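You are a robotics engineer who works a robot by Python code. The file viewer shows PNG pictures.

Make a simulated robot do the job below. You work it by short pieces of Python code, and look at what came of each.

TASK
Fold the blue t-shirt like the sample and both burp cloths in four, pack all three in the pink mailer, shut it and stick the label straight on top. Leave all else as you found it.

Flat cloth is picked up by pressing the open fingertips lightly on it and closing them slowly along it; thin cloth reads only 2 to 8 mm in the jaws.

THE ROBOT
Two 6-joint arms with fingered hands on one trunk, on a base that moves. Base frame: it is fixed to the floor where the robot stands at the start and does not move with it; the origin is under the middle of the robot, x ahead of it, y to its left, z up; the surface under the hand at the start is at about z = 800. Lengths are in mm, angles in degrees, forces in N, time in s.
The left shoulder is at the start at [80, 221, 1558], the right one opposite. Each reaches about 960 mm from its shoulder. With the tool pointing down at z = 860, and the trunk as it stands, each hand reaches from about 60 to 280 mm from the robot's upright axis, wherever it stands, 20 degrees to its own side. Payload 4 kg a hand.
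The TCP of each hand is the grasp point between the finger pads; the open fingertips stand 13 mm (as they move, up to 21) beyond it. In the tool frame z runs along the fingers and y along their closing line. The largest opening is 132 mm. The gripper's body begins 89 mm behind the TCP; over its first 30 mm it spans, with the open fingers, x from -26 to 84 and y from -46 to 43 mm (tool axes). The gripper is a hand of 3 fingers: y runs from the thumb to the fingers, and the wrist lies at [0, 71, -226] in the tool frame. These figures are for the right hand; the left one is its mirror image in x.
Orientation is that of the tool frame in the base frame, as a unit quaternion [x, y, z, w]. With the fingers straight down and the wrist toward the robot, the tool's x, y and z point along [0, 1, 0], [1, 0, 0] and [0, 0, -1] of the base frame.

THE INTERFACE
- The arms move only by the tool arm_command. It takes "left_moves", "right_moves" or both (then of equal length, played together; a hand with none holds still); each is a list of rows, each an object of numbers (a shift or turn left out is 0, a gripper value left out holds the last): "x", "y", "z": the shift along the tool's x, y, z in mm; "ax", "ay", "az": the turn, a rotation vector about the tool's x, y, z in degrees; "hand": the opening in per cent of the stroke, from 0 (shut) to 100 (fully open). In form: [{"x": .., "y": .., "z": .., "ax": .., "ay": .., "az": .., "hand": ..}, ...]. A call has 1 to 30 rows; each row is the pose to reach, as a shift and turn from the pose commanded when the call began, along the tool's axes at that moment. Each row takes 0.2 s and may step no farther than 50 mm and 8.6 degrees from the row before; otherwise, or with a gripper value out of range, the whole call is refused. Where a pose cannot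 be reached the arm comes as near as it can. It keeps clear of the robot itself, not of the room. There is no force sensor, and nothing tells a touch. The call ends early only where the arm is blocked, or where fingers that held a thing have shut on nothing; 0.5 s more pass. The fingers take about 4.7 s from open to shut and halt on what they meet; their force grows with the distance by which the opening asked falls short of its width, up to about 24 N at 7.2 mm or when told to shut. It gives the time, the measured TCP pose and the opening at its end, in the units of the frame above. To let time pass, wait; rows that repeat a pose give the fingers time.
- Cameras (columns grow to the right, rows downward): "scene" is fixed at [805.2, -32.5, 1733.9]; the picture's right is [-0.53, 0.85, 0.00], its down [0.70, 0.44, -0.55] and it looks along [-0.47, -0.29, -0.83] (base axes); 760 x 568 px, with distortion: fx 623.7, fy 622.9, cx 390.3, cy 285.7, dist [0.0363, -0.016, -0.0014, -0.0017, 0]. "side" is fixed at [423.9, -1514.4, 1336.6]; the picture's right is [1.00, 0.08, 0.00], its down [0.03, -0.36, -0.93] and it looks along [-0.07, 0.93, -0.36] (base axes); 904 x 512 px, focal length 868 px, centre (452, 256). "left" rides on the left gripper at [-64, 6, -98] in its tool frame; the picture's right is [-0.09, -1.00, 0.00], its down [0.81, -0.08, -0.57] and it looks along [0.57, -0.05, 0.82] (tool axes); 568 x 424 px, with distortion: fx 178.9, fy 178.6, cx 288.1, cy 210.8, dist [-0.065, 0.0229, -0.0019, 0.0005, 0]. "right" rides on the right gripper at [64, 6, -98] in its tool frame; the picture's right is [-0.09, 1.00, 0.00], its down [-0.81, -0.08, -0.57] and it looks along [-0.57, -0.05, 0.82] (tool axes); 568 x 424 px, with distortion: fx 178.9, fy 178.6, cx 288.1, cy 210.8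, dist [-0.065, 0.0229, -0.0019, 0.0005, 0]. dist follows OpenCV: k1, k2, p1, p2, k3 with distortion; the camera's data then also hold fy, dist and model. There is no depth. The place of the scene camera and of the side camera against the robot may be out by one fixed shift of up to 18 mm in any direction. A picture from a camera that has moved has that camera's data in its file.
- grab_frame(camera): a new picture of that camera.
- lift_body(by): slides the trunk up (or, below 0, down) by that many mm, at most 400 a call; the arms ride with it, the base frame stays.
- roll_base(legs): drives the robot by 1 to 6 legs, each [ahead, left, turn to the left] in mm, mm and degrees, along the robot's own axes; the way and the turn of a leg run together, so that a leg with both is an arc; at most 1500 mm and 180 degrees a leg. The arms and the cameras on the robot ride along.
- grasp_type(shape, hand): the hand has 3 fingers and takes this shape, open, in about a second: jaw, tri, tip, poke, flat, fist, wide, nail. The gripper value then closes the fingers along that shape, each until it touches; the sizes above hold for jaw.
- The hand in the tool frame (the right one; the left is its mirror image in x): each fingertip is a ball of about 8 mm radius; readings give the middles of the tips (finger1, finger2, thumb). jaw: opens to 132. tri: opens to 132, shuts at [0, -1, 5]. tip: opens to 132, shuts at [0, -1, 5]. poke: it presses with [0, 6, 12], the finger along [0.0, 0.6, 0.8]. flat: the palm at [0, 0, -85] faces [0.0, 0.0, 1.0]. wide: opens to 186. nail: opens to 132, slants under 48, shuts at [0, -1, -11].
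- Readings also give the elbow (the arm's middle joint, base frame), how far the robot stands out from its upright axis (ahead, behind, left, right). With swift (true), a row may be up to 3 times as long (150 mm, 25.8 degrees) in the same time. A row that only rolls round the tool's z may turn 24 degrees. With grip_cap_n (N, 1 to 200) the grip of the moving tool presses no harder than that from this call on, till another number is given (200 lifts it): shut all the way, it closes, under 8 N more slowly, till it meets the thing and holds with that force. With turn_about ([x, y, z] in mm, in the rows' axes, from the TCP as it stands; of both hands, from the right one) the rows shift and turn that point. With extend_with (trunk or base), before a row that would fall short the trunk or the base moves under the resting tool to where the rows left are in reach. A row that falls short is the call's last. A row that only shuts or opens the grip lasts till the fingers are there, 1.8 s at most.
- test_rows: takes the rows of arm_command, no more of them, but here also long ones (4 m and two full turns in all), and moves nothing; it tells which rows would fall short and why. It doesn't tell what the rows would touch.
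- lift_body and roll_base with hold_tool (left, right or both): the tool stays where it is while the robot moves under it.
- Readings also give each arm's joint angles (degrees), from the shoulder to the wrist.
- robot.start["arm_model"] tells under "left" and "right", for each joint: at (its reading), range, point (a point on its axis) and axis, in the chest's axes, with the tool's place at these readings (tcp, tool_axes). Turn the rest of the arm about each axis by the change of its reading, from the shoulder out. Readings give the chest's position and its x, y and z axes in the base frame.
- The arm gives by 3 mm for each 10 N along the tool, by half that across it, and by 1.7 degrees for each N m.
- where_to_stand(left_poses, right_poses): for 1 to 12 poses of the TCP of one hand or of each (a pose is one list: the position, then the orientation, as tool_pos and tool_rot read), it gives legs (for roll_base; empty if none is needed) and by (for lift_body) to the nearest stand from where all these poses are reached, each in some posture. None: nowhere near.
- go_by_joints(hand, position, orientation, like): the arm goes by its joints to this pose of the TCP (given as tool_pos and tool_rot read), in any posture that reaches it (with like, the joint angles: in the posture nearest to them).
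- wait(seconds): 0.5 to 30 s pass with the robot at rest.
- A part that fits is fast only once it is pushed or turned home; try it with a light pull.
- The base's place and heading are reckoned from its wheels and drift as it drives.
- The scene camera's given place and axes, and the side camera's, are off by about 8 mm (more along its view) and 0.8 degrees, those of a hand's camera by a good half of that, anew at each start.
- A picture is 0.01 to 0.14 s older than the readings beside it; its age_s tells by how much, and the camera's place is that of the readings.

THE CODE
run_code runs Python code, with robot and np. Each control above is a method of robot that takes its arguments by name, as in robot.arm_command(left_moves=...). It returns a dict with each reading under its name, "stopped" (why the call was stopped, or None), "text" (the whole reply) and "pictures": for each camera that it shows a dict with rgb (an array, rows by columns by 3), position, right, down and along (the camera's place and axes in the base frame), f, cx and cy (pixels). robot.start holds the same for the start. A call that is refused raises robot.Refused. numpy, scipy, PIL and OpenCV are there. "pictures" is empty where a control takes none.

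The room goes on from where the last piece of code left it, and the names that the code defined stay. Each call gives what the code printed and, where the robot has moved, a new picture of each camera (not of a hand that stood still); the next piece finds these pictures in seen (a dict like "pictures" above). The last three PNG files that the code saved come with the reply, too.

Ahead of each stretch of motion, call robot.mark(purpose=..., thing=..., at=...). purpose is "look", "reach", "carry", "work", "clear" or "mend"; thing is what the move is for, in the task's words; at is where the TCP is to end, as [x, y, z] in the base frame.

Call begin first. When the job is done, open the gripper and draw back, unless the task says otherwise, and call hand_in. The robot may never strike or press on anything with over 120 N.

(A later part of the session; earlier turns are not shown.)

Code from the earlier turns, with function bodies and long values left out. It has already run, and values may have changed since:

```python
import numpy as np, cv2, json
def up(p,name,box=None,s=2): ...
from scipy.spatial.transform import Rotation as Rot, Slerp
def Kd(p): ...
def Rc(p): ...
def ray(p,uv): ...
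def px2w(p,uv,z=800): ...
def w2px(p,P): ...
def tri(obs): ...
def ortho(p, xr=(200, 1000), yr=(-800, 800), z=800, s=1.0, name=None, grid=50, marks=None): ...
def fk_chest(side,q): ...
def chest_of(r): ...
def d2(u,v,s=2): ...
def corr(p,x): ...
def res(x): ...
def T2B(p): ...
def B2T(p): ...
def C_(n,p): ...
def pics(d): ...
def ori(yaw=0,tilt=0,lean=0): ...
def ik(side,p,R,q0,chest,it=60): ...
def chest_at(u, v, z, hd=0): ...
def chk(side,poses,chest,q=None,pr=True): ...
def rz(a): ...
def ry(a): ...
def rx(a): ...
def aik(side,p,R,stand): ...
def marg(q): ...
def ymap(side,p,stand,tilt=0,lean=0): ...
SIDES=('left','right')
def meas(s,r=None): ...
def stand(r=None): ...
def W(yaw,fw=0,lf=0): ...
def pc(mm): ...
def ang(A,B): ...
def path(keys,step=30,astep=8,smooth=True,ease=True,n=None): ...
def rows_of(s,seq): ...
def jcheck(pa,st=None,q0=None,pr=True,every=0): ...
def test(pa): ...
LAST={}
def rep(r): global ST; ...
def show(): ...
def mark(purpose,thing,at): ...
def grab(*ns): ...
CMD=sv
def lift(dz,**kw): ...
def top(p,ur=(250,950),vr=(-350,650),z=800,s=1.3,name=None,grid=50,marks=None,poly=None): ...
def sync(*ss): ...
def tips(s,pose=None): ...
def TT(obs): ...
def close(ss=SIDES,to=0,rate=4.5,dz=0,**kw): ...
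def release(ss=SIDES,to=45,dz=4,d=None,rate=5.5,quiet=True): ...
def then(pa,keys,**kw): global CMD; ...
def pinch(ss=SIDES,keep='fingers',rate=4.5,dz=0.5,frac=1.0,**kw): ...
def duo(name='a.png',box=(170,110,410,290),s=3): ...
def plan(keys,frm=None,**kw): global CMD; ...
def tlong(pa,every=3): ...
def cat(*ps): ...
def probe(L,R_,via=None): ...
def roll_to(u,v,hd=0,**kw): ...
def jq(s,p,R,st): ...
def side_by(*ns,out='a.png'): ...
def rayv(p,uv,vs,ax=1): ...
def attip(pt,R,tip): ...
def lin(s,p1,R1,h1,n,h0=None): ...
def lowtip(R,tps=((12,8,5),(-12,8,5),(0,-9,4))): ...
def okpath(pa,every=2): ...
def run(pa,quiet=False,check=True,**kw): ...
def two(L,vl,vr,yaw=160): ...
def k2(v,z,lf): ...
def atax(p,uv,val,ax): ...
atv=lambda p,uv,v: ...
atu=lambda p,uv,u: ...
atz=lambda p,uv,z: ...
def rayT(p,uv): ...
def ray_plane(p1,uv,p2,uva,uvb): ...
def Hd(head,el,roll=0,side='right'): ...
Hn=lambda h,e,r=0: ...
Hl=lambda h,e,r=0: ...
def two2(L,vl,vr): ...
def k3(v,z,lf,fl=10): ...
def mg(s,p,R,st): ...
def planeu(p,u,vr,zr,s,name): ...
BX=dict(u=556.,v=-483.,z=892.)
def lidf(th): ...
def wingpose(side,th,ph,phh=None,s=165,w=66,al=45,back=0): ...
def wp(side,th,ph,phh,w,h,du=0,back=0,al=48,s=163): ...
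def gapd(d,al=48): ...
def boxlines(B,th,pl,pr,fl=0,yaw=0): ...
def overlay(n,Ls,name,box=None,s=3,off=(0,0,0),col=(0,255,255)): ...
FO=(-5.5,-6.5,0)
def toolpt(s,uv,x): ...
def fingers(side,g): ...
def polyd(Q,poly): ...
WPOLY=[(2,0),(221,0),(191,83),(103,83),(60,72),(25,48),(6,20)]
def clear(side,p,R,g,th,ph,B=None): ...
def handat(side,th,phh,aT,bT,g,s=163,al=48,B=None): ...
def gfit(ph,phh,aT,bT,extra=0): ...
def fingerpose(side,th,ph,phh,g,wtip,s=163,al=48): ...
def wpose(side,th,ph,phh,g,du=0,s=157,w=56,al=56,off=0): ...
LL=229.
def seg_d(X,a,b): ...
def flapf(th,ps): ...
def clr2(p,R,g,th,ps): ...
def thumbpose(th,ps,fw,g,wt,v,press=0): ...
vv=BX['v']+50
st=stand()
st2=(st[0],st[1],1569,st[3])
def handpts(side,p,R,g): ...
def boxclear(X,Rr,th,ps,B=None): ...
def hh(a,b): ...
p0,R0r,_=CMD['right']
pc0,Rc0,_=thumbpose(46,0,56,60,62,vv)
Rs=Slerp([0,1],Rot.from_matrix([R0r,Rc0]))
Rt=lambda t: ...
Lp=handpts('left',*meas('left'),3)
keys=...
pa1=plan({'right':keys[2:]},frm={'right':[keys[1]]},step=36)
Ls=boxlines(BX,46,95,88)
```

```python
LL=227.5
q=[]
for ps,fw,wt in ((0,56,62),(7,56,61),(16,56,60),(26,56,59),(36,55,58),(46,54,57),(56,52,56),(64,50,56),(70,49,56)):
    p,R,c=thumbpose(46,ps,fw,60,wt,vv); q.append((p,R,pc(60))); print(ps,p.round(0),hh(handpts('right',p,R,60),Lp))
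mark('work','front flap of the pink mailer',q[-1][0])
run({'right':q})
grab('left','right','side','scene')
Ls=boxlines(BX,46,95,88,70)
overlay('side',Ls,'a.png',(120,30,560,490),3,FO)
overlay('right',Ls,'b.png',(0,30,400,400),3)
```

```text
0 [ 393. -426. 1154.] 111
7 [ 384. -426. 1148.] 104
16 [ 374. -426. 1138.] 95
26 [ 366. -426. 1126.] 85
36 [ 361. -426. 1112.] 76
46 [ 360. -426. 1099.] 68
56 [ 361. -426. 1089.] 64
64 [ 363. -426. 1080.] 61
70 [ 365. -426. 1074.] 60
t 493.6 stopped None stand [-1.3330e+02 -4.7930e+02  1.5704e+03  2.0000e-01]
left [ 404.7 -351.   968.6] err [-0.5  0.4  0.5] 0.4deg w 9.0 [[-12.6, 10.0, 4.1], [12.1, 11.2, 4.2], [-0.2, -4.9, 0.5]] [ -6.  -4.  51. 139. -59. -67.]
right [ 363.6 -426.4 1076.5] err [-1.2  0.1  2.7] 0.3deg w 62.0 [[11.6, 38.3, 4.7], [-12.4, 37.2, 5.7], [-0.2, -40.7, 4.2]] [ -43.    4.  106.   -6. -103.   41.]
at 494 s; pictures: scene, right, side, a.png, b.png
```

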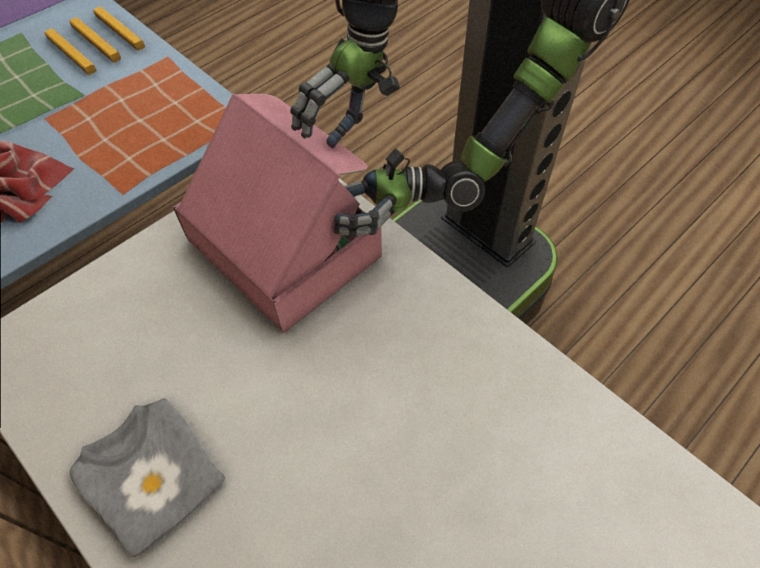

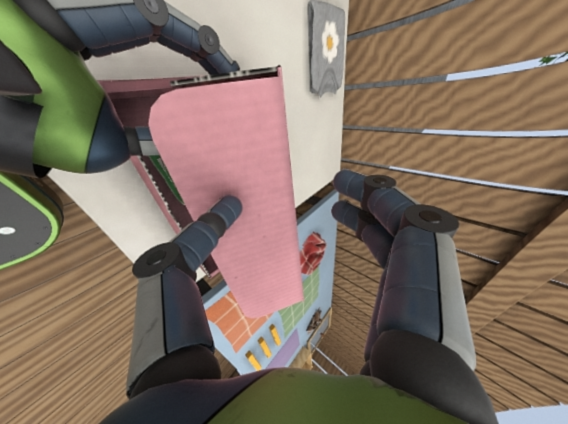

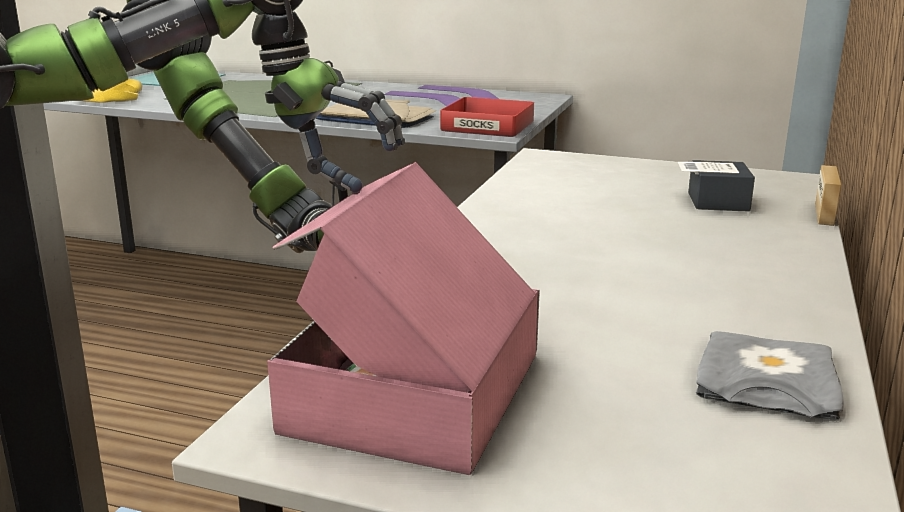

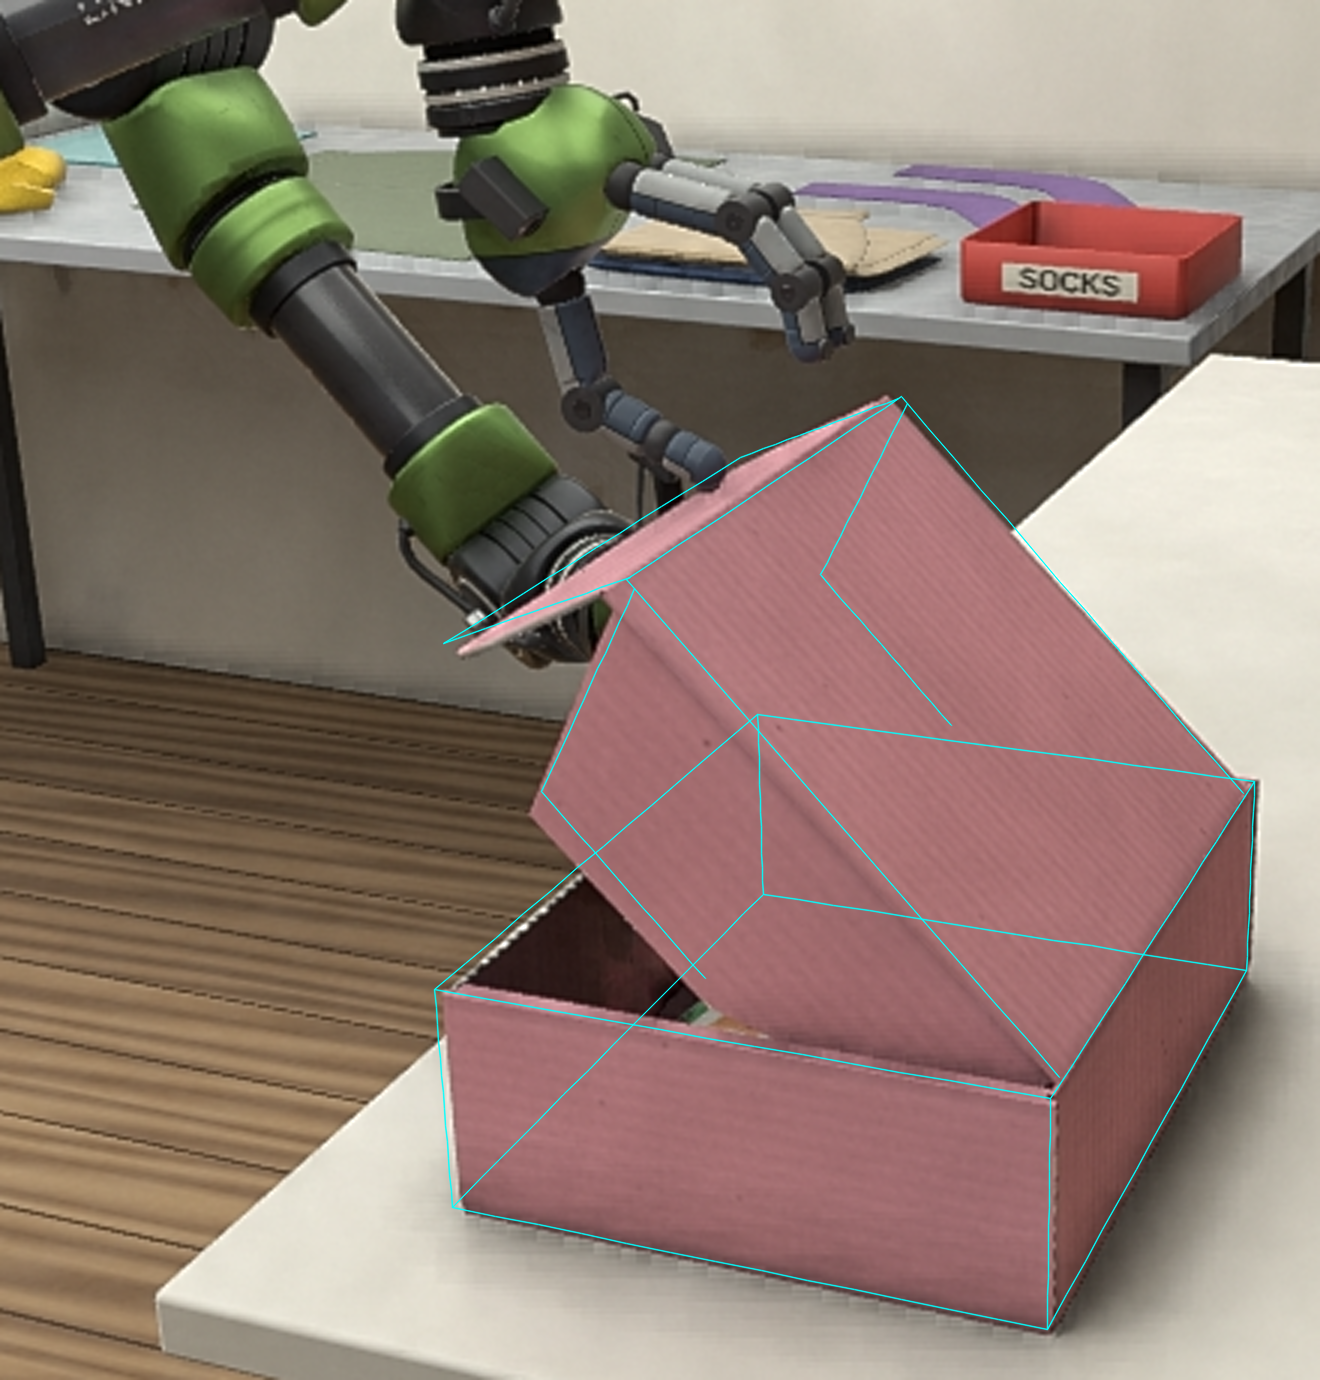

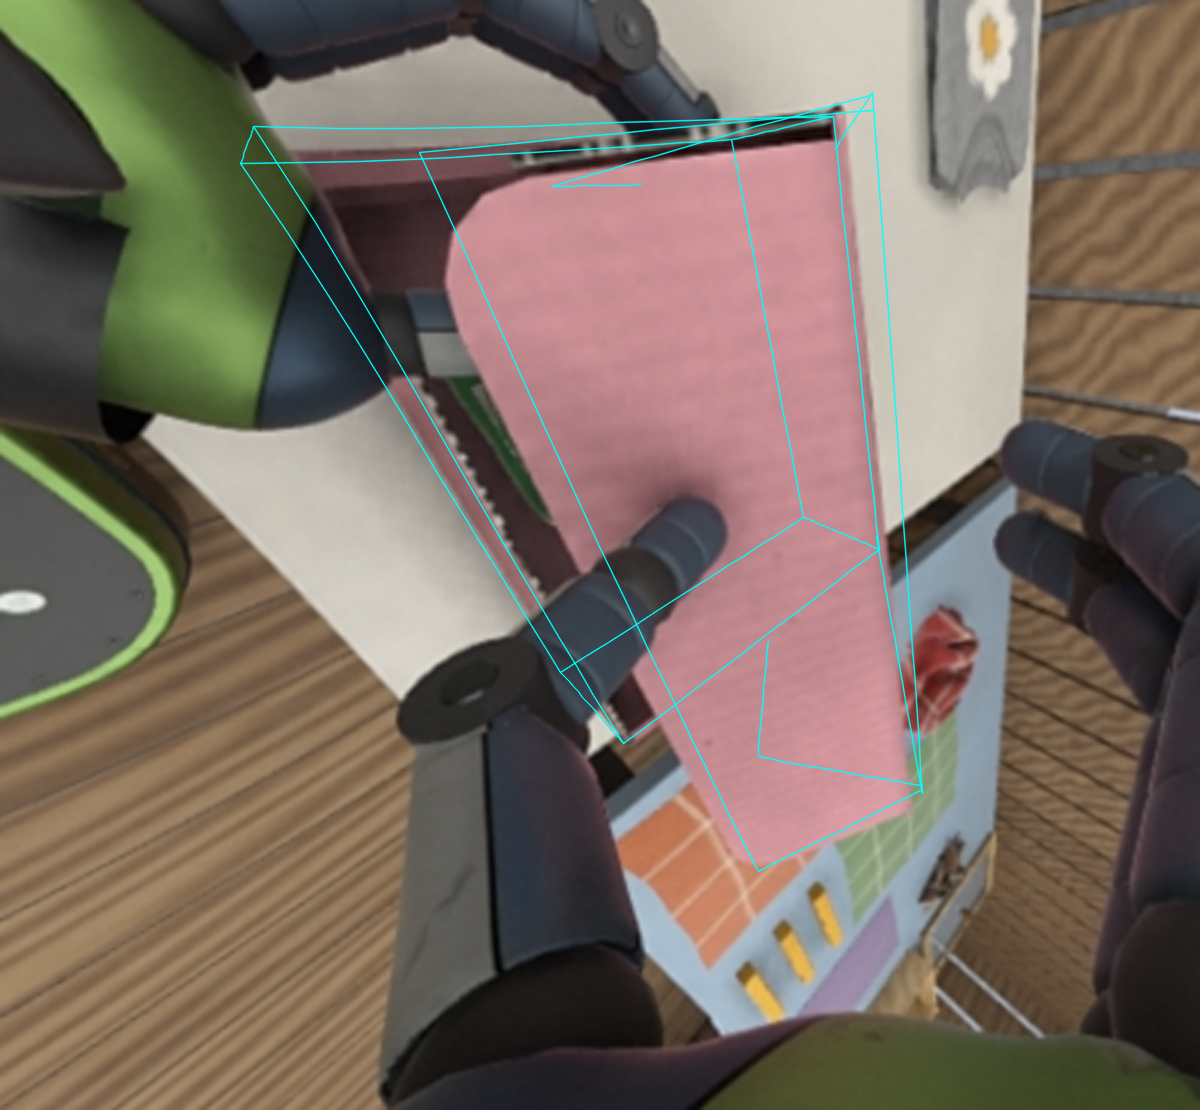

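```python
BX['u']=556
qr=[];ql=[]
for th,ps,fw,g in ((45,77,47,60),(45,84,45,60),(44.5,91,42,59),(43.5,97,39,56),(42.5,102,36,53),(41.5,106,34,50),(41,108,33,47)):
    p,R,c=thumbpose(th,ps,fw,g,56,vv); qr.append((p,R,pc(g)))
    BX['u']=557.5; L_=wpose('left',th+2,95,90,0,al=56-(45-th)*1.0); BX['u']=556; ql.append(L_)
    a=handpts('left',L_[0],L_[1],3)
    print(th,ps,p.round(0),'f',c['f1'][2:4],hh(handpts('right',p,R,g),a),'left',L_[0].round(0),boxclear(*a,th,ps))
pa={'left':ql,'right':qr}; jcheck(pa)
mark('work','front flap of the pink mailer',qr[-1][0])
run(pa)
grab('left','right','side','scene')
Ls=boxlines(BX,41,95,88,106)
overlay('side',Ls,'a.png',(120,30,560,490),3,FO)
overlay('right',Ls,'b.png',(0,30,400,400),3)
```

```text
45 77 [ 366. -426. 1063.] f (np.float64(25.1), 252) 56 left [ 405. -351.  968.] [33, 12, -5, 13]
45 84 [ 370. -426. 1056.] f (np.float64(17.4), 243) 54 left [ 405. -351.  968.] [33, 19, -5, 13]
44.5 91 [ 374. -426. 1046.] f (np.float64(10.5), 231) 48 left [ 405. -351.  967.] [33, 17, -5, 13]
43.5 97 [ 376. -426. 1036.] f (np.float64(6.1), 220) 42 left [ 403. -351.  964.] [33, 16, -5, 12]
42.5 102 [ 378. -426. 1027.] f (np.float64(2.3), 211) 38 left [ 402. -351.  962.] [33, 10, -5, 11]
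41.5 106 [ 379. -426. 1019.] f (np.float64(-1.1), 204) 35 left [ 401. -351.  959.] [32, 6, -5, 10]
41 108 [ 379. -426. 1015.] f (np.float64(-4.2), 201) 34 left [ 400. -351.  958.] [32, 4, -5, 10]
left 7 rows; reach margin 33 joint margin 24 (row 6) max jump 1 end [ -6.  -3.  47. 140. -61. -69.]
right 7 rows; reach margin 159 joint margin 9 (row 6) max jump 3 end [ -37.   12.   90.    4. -107.   38.]
t 495.8 stopped None stand [-1.3330e+02 -4.7940e+02  1.5704e+03  2.0000e-01]
left [ 399.7 -351.   958. ] err [-0.4  0.4  0.4] 0.4deg w 8.7 [[-12.6, 10.0, 4.1], [12.1, 11.2, 4.2], [-0.2, -4.9, 0.5]] [ -6.  -3.  47. 140. -61. -69.]
right [ 377.3 -425.9 1018.5] err [-1.3  0.6  3.8] 0.5deg w 48.7 [[11.9, 32.6, 4.8], [-11.6, 33.1, 5.3], [-0.6, -31.2, 3.6]] [ -37.   11.   91.    4. -108.   38.]
at 496 s; pictures: scene, right, left, side, a.png, b.png
```

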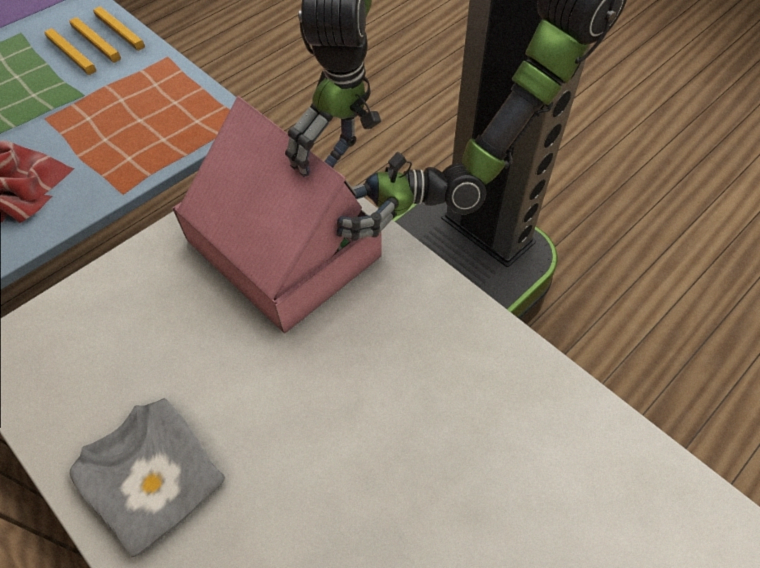

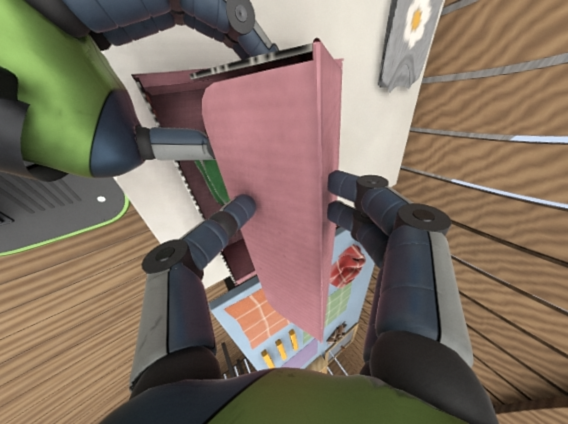

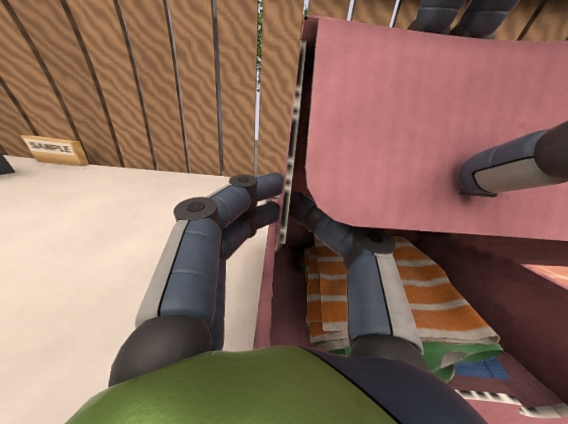

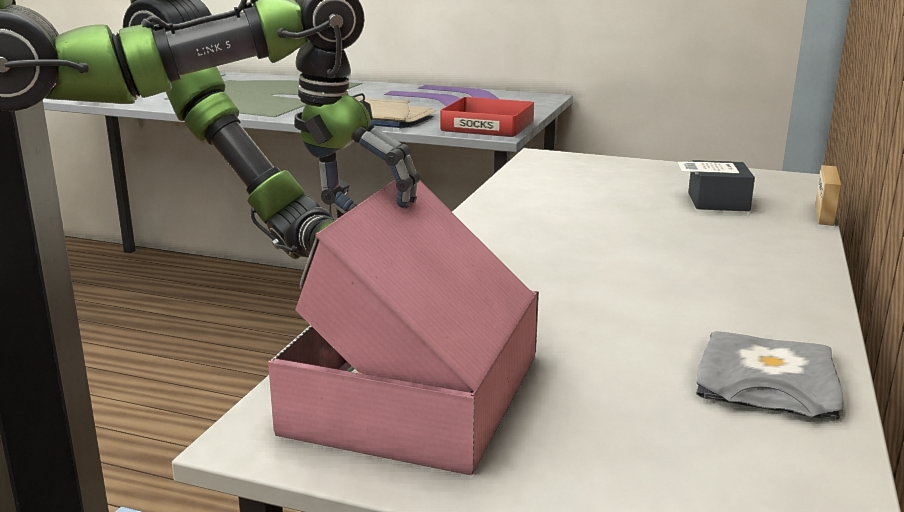

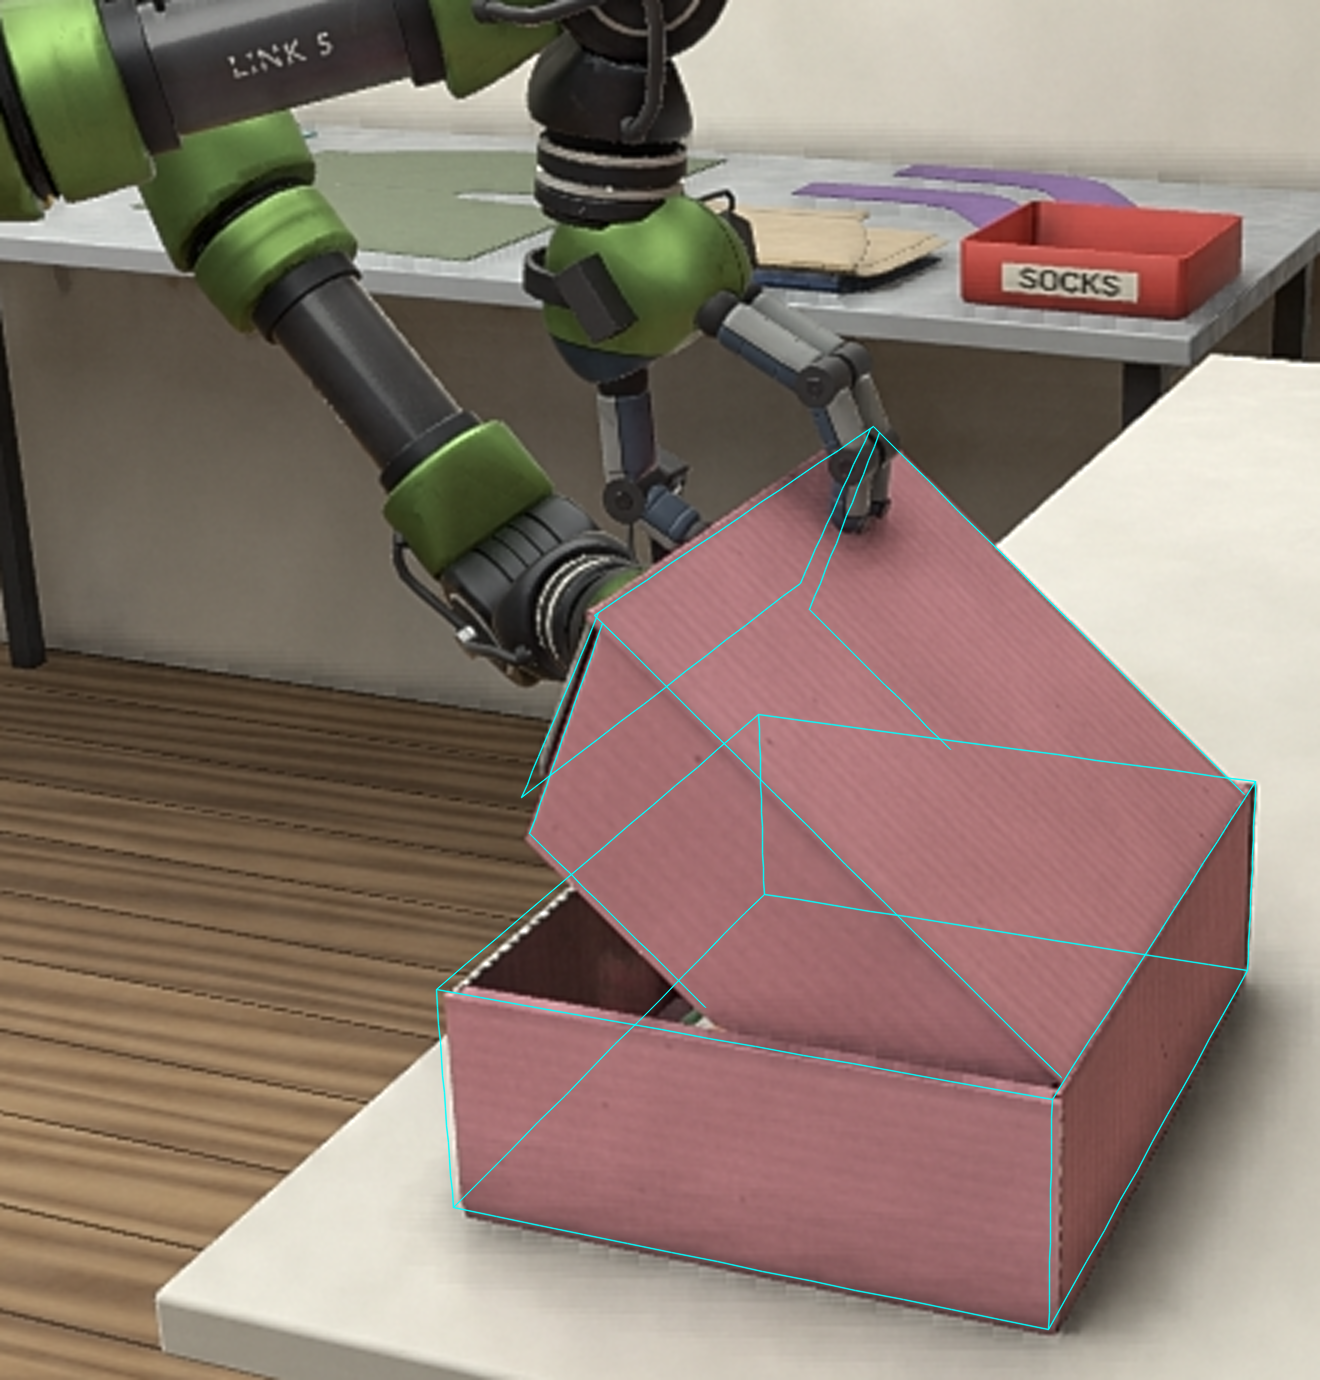

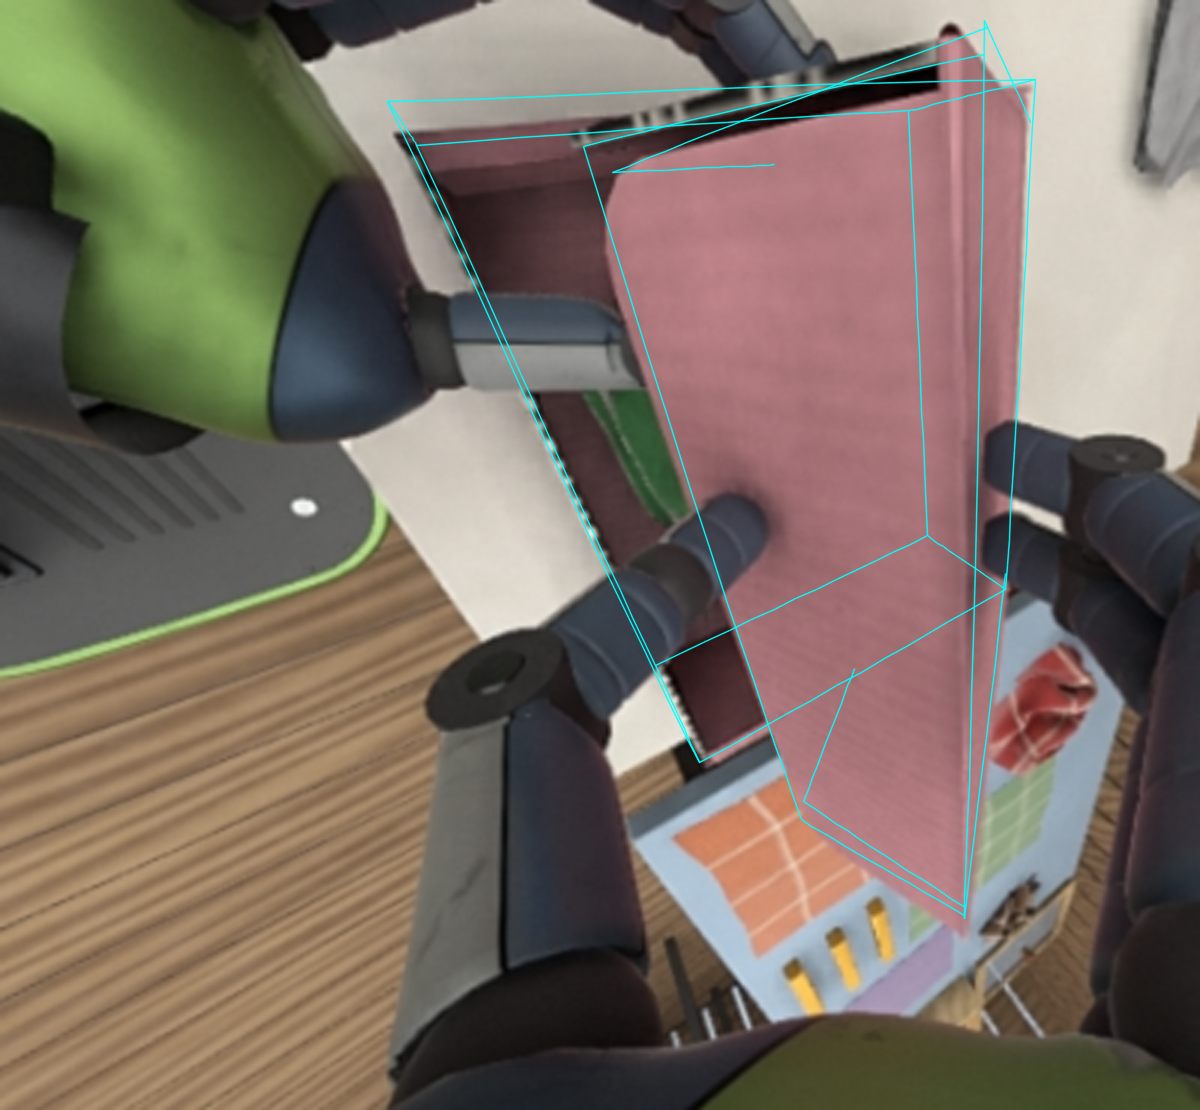

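```python
p0,R0l,_=CMD['left']
q=[(p0,R0l,pc(9)),(p0+[-1,0,0],R0l,pc(14)),(p0+[-10,0,-3],R0l,pc(18)),(p0+[-32,1,-9],R0l,pc(20)),(p0+[-62,4,-15],R0l,pc(20)),(p0+[-92,12,-15],R0l,pc(20)),(p0+[-110,22,-10],R0l,pc(20))]
for p,R,h in q: print(p.round(0),boxclear(*handpts('left',p,R,h*1.32),40,106),jq('left',p,R,stand()))
mark('clear','side wing of the pink mailer',q[-1][0])
run({'left':q})
grab('left','right','side','scene')
Ls=boxlines(BX,40,88,88,106)
overlay('side',Ls,'a.png',(120,30,560,490),3,FO)
overlay('right',Ls,'b.png',(0,30,400,400),3)
```

```text
[ 400. -351.  958.] [30, 2, -2, 10] (array([ -6.,  -3.,  47., 140., -61., -69.]), 33)
[ 399. -351.  958.] [31, 2, 1, 11] (array([ -6.,  -3.,  47., 140., -61., -69.]), 33)
[ 390. -351.  955.] [39, 3, 3, 17] (array([ -6.,  -4.,  47., 140., -62., -70.]), 33)
[ 368. -350.  949.] [58, 7, 5, 30] (array([ -6.,  -6.,  48., 141., -63., -71.]), 34)
[ 338. -347.  943.] [82, 11, 14, 30] (array([ -6.,  -9.,  49., 142., -64., -72.]), 37)
[ 308. -339.  943.] [103, 32, 37, 33] (array([ -4., -13.,  52., 140., -66., -72.]), 44)
[ 290. -329.  948.] [114, 47, 52, 46] (array([ -0., -17.,  56., 136., -67., -69.]), 52)
t 497.7 stopped None stand [-1.3330e+02 -4.7930e+02  1.5704e+03  2.0000e-01]
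left [ 289.3 -329.   948.9] err [-0.9  0.3  1.3] 0.5deg w 20.5 [[-12.2, 16.8, 5.4], [11.9, 18.3, 5.3], [0.3, -18.8, 3.8]] [ -1. -17.  57. 136. -67. -69.]
right [ 375.9 -426.  1015.9] err [-2.7  0.5  1.2] 0.1deg w 47.7 [[11.9, 32.6, 4.8], [-11.6, 33.1, 5.3], [-0.2, -32.0, 4.4]] [ -37.   12.   90.    4. -107.   38.]
at 498 s; pictures: scene, left, side, a.png, b.png
```

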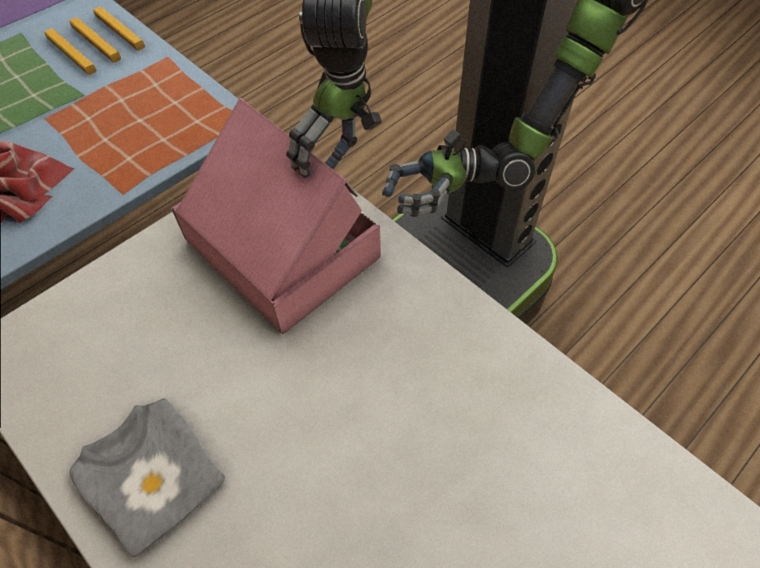

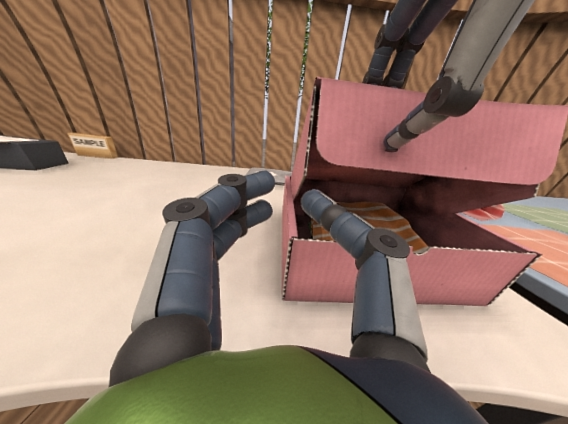

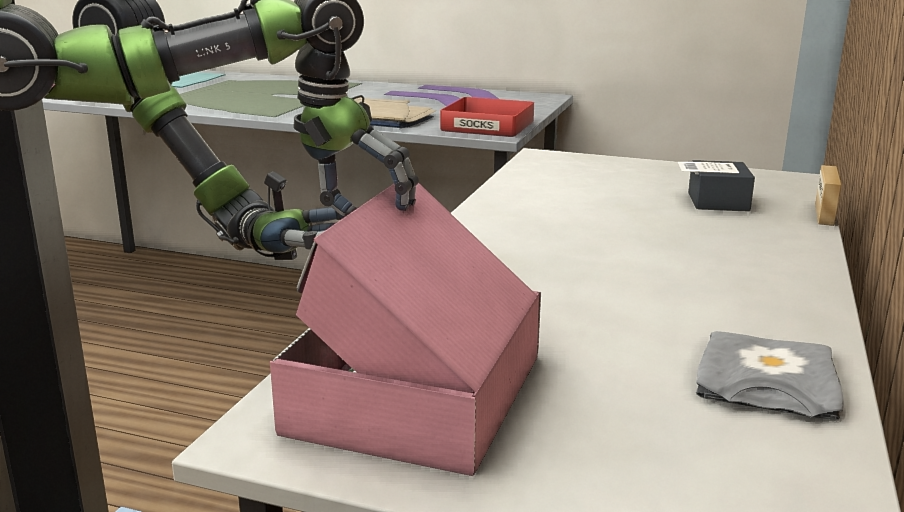

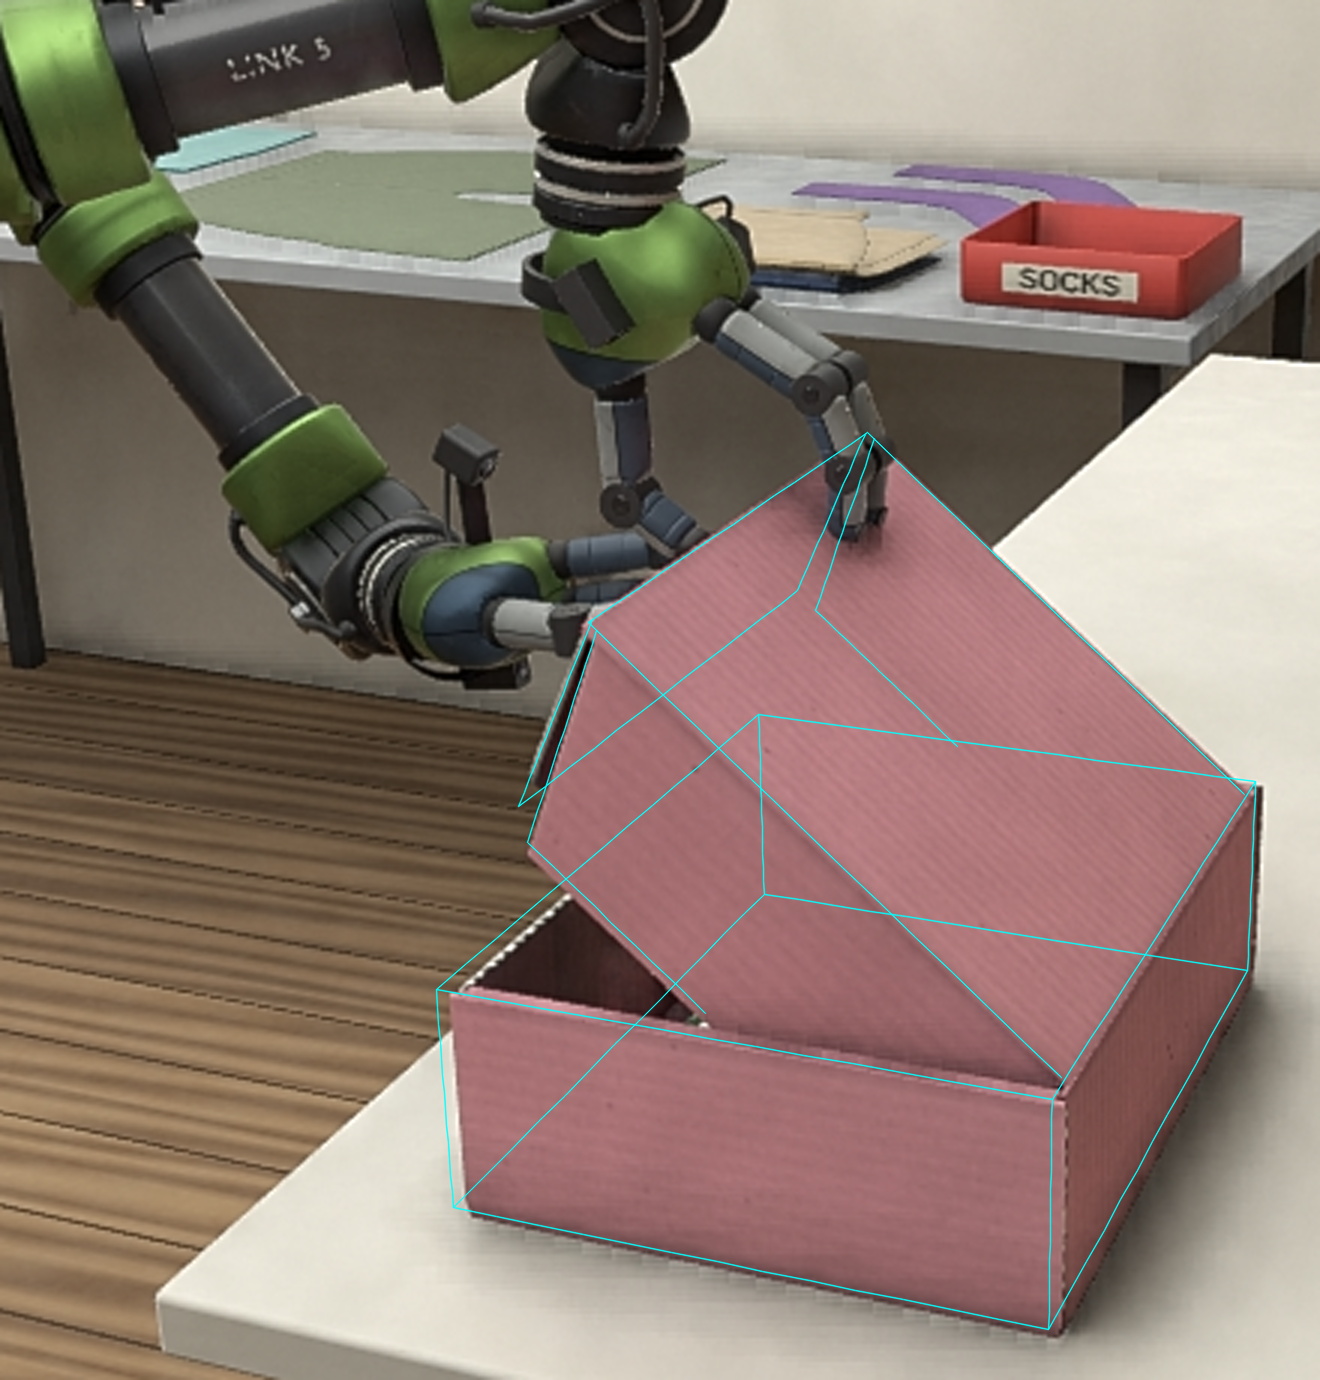

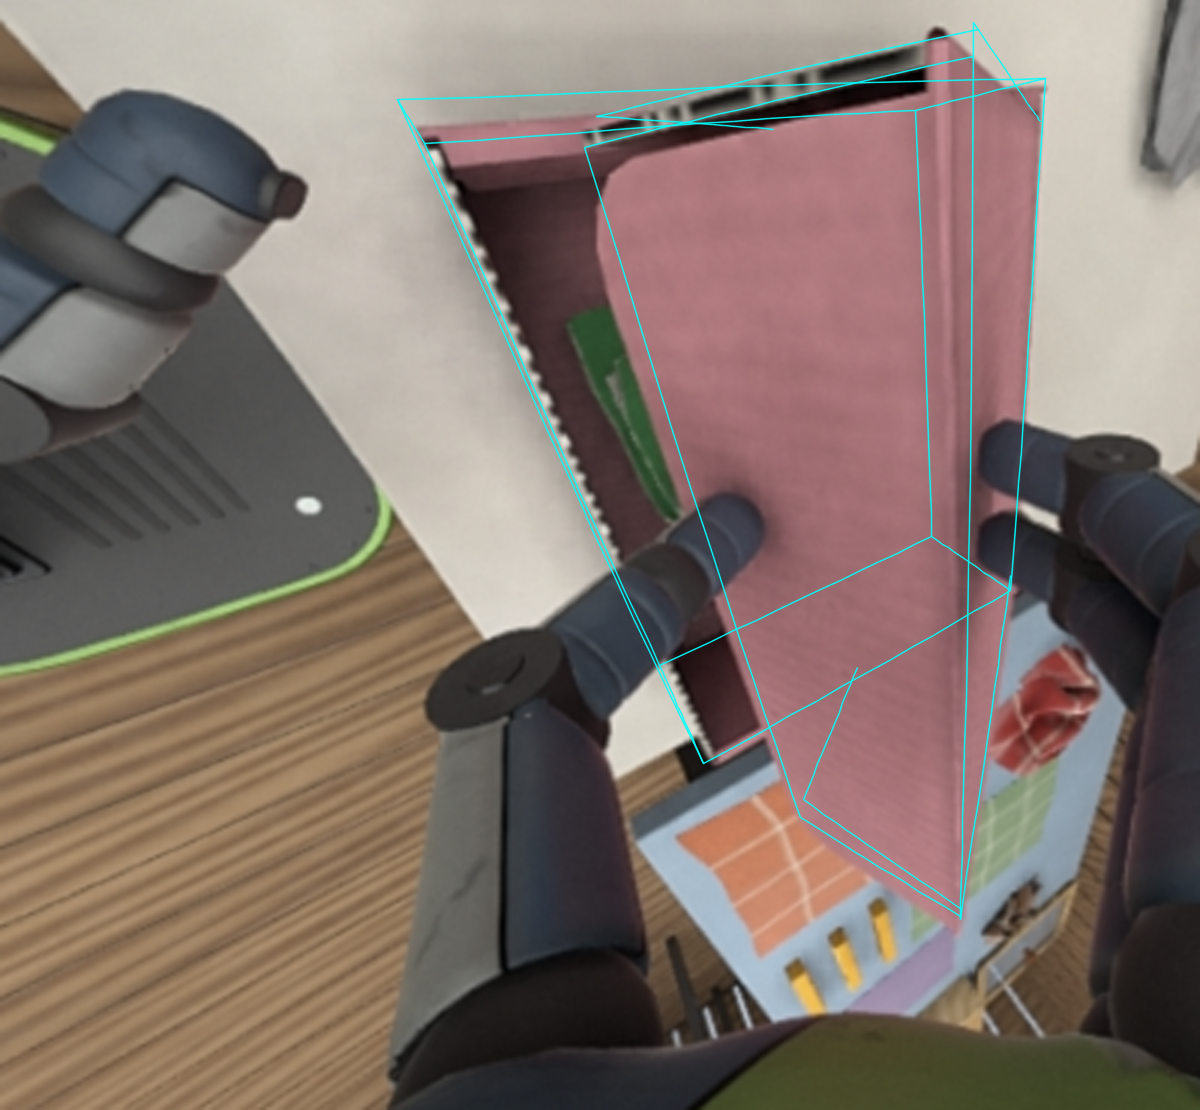

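```python
BX['u']=559.5; LL=229.5
def about(p,R,d,u=None):
    Hh=np.array([u or BX['u'],0,BX['z']]); Q=Rot.from_euler('y',-d,degrees=True).as_matrix(); return Hh+Q@(p-Hh),Q@R
pV,RV,hV=CMD['right']; Lp=handpts('left',*meas('left'),20)
print(clr2(*meas('right'),48,39,104))
q=[(*about(pV,RV,d),hV) for d in (1.5,4.5,8,11.5,14,15.5)]
for (p,R,h),d in zip(q+[(*about(pV,RV,22),hV)],(1.5,4.5,8,11.5,14,15.5,22)): print(p.round(0),hh(handpts('right',p,R,48),Lp),clr2(p,R,48,39-d,104)['th'], (lambda C,fd,fo:(C+82*fd).round(0))(*flapf(39-d,104)))
mark('work','lid of the pink mailer',q[-1][0])
run({'right':q})
grab('left','right','side','scene')
Ls=boxlines(BX,23.5,88,88,104)
overlay('side',Ls,'a.png',(180,130,560,490),3,FO)
up(LAST['right'],'b.png',(0,30,400,400),3); up(LAST['left'],'c.png',(240,60,568,330),4)
```

```text
{'f1': (np.float64(14.6), 3, np.float64(0.3), 207, np.float64(150.7)), 'f2': (np.float64(14.6), 3, np.float64(0.3), 206, np.float64(150.7)), 'th': (np.float64(0.4), 0, np.float64(42.5), 227, np.float64(97.6))}
[ 375. -426. 1010.] 76 (np.float64(-2.5), 0, np.float64(41.7), 224, np.float64(91.2)) [345.   0. 957.]
[ 370. -426. 1000.] 66 (np.float64(-2.5), 0, np.float64(41.7), 224, np.float64(79.3)) [342.   0. 945.]
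[ 363. -426.  988.] 54 (np.float64(-2.5), 0, np.float64(41.7), 224, np.float64(65.4)) [339.   0. 932.]
[ 358. -426.  976.] 45 (np.float64(-2.5), 0, np.float64(41.7), 224, np.float64(51.3)) [337.   0. 918.]
[ 354. -426.  967.] 40 (np.float64(-2.5), 0, np.float64(41.7), 224, np.float64(41.1)) [336.   0. 908.]
[ 352. -426.  962.] 38 (np.float64(-2.5), 0, np.float64(41.7), 224, np.float64(35.1)) [336.   0. 903.]
[ 346. -426.  938.] 24 (np.float64(-2.5), 0, np.float64(41.7), 224, np.float64(8.6)) [336.   0. 877.]
t 499.4 stopped None stand [-1.3330e+02 -4.7930e+02  1.5704e+03  2.0000e-01]
left [ 289.8 -329.1  948.9] err [-0.4  0.3  1.3] 0.3deg w 20.5 [[-12.2, 16.8, 5.4], [11.9, 18.3, 5.3], [0.3, -18.8, 3.8]] [ -1. -17.  57. 136. -67. -69.]
right [ 351.5 -426.2  963.3] err [-0.9  0.3  1.4] 0.2deg w 49.3 [[11.9, 32.6, 4.8], [-11.6, 33.1, 5.3], [0.2, -31.8, 3.1]] [-44.   2.  90.  -6. -85.  44.]
at 499 s; pictures: scene, right, side, a.png, b.png, c.png
```

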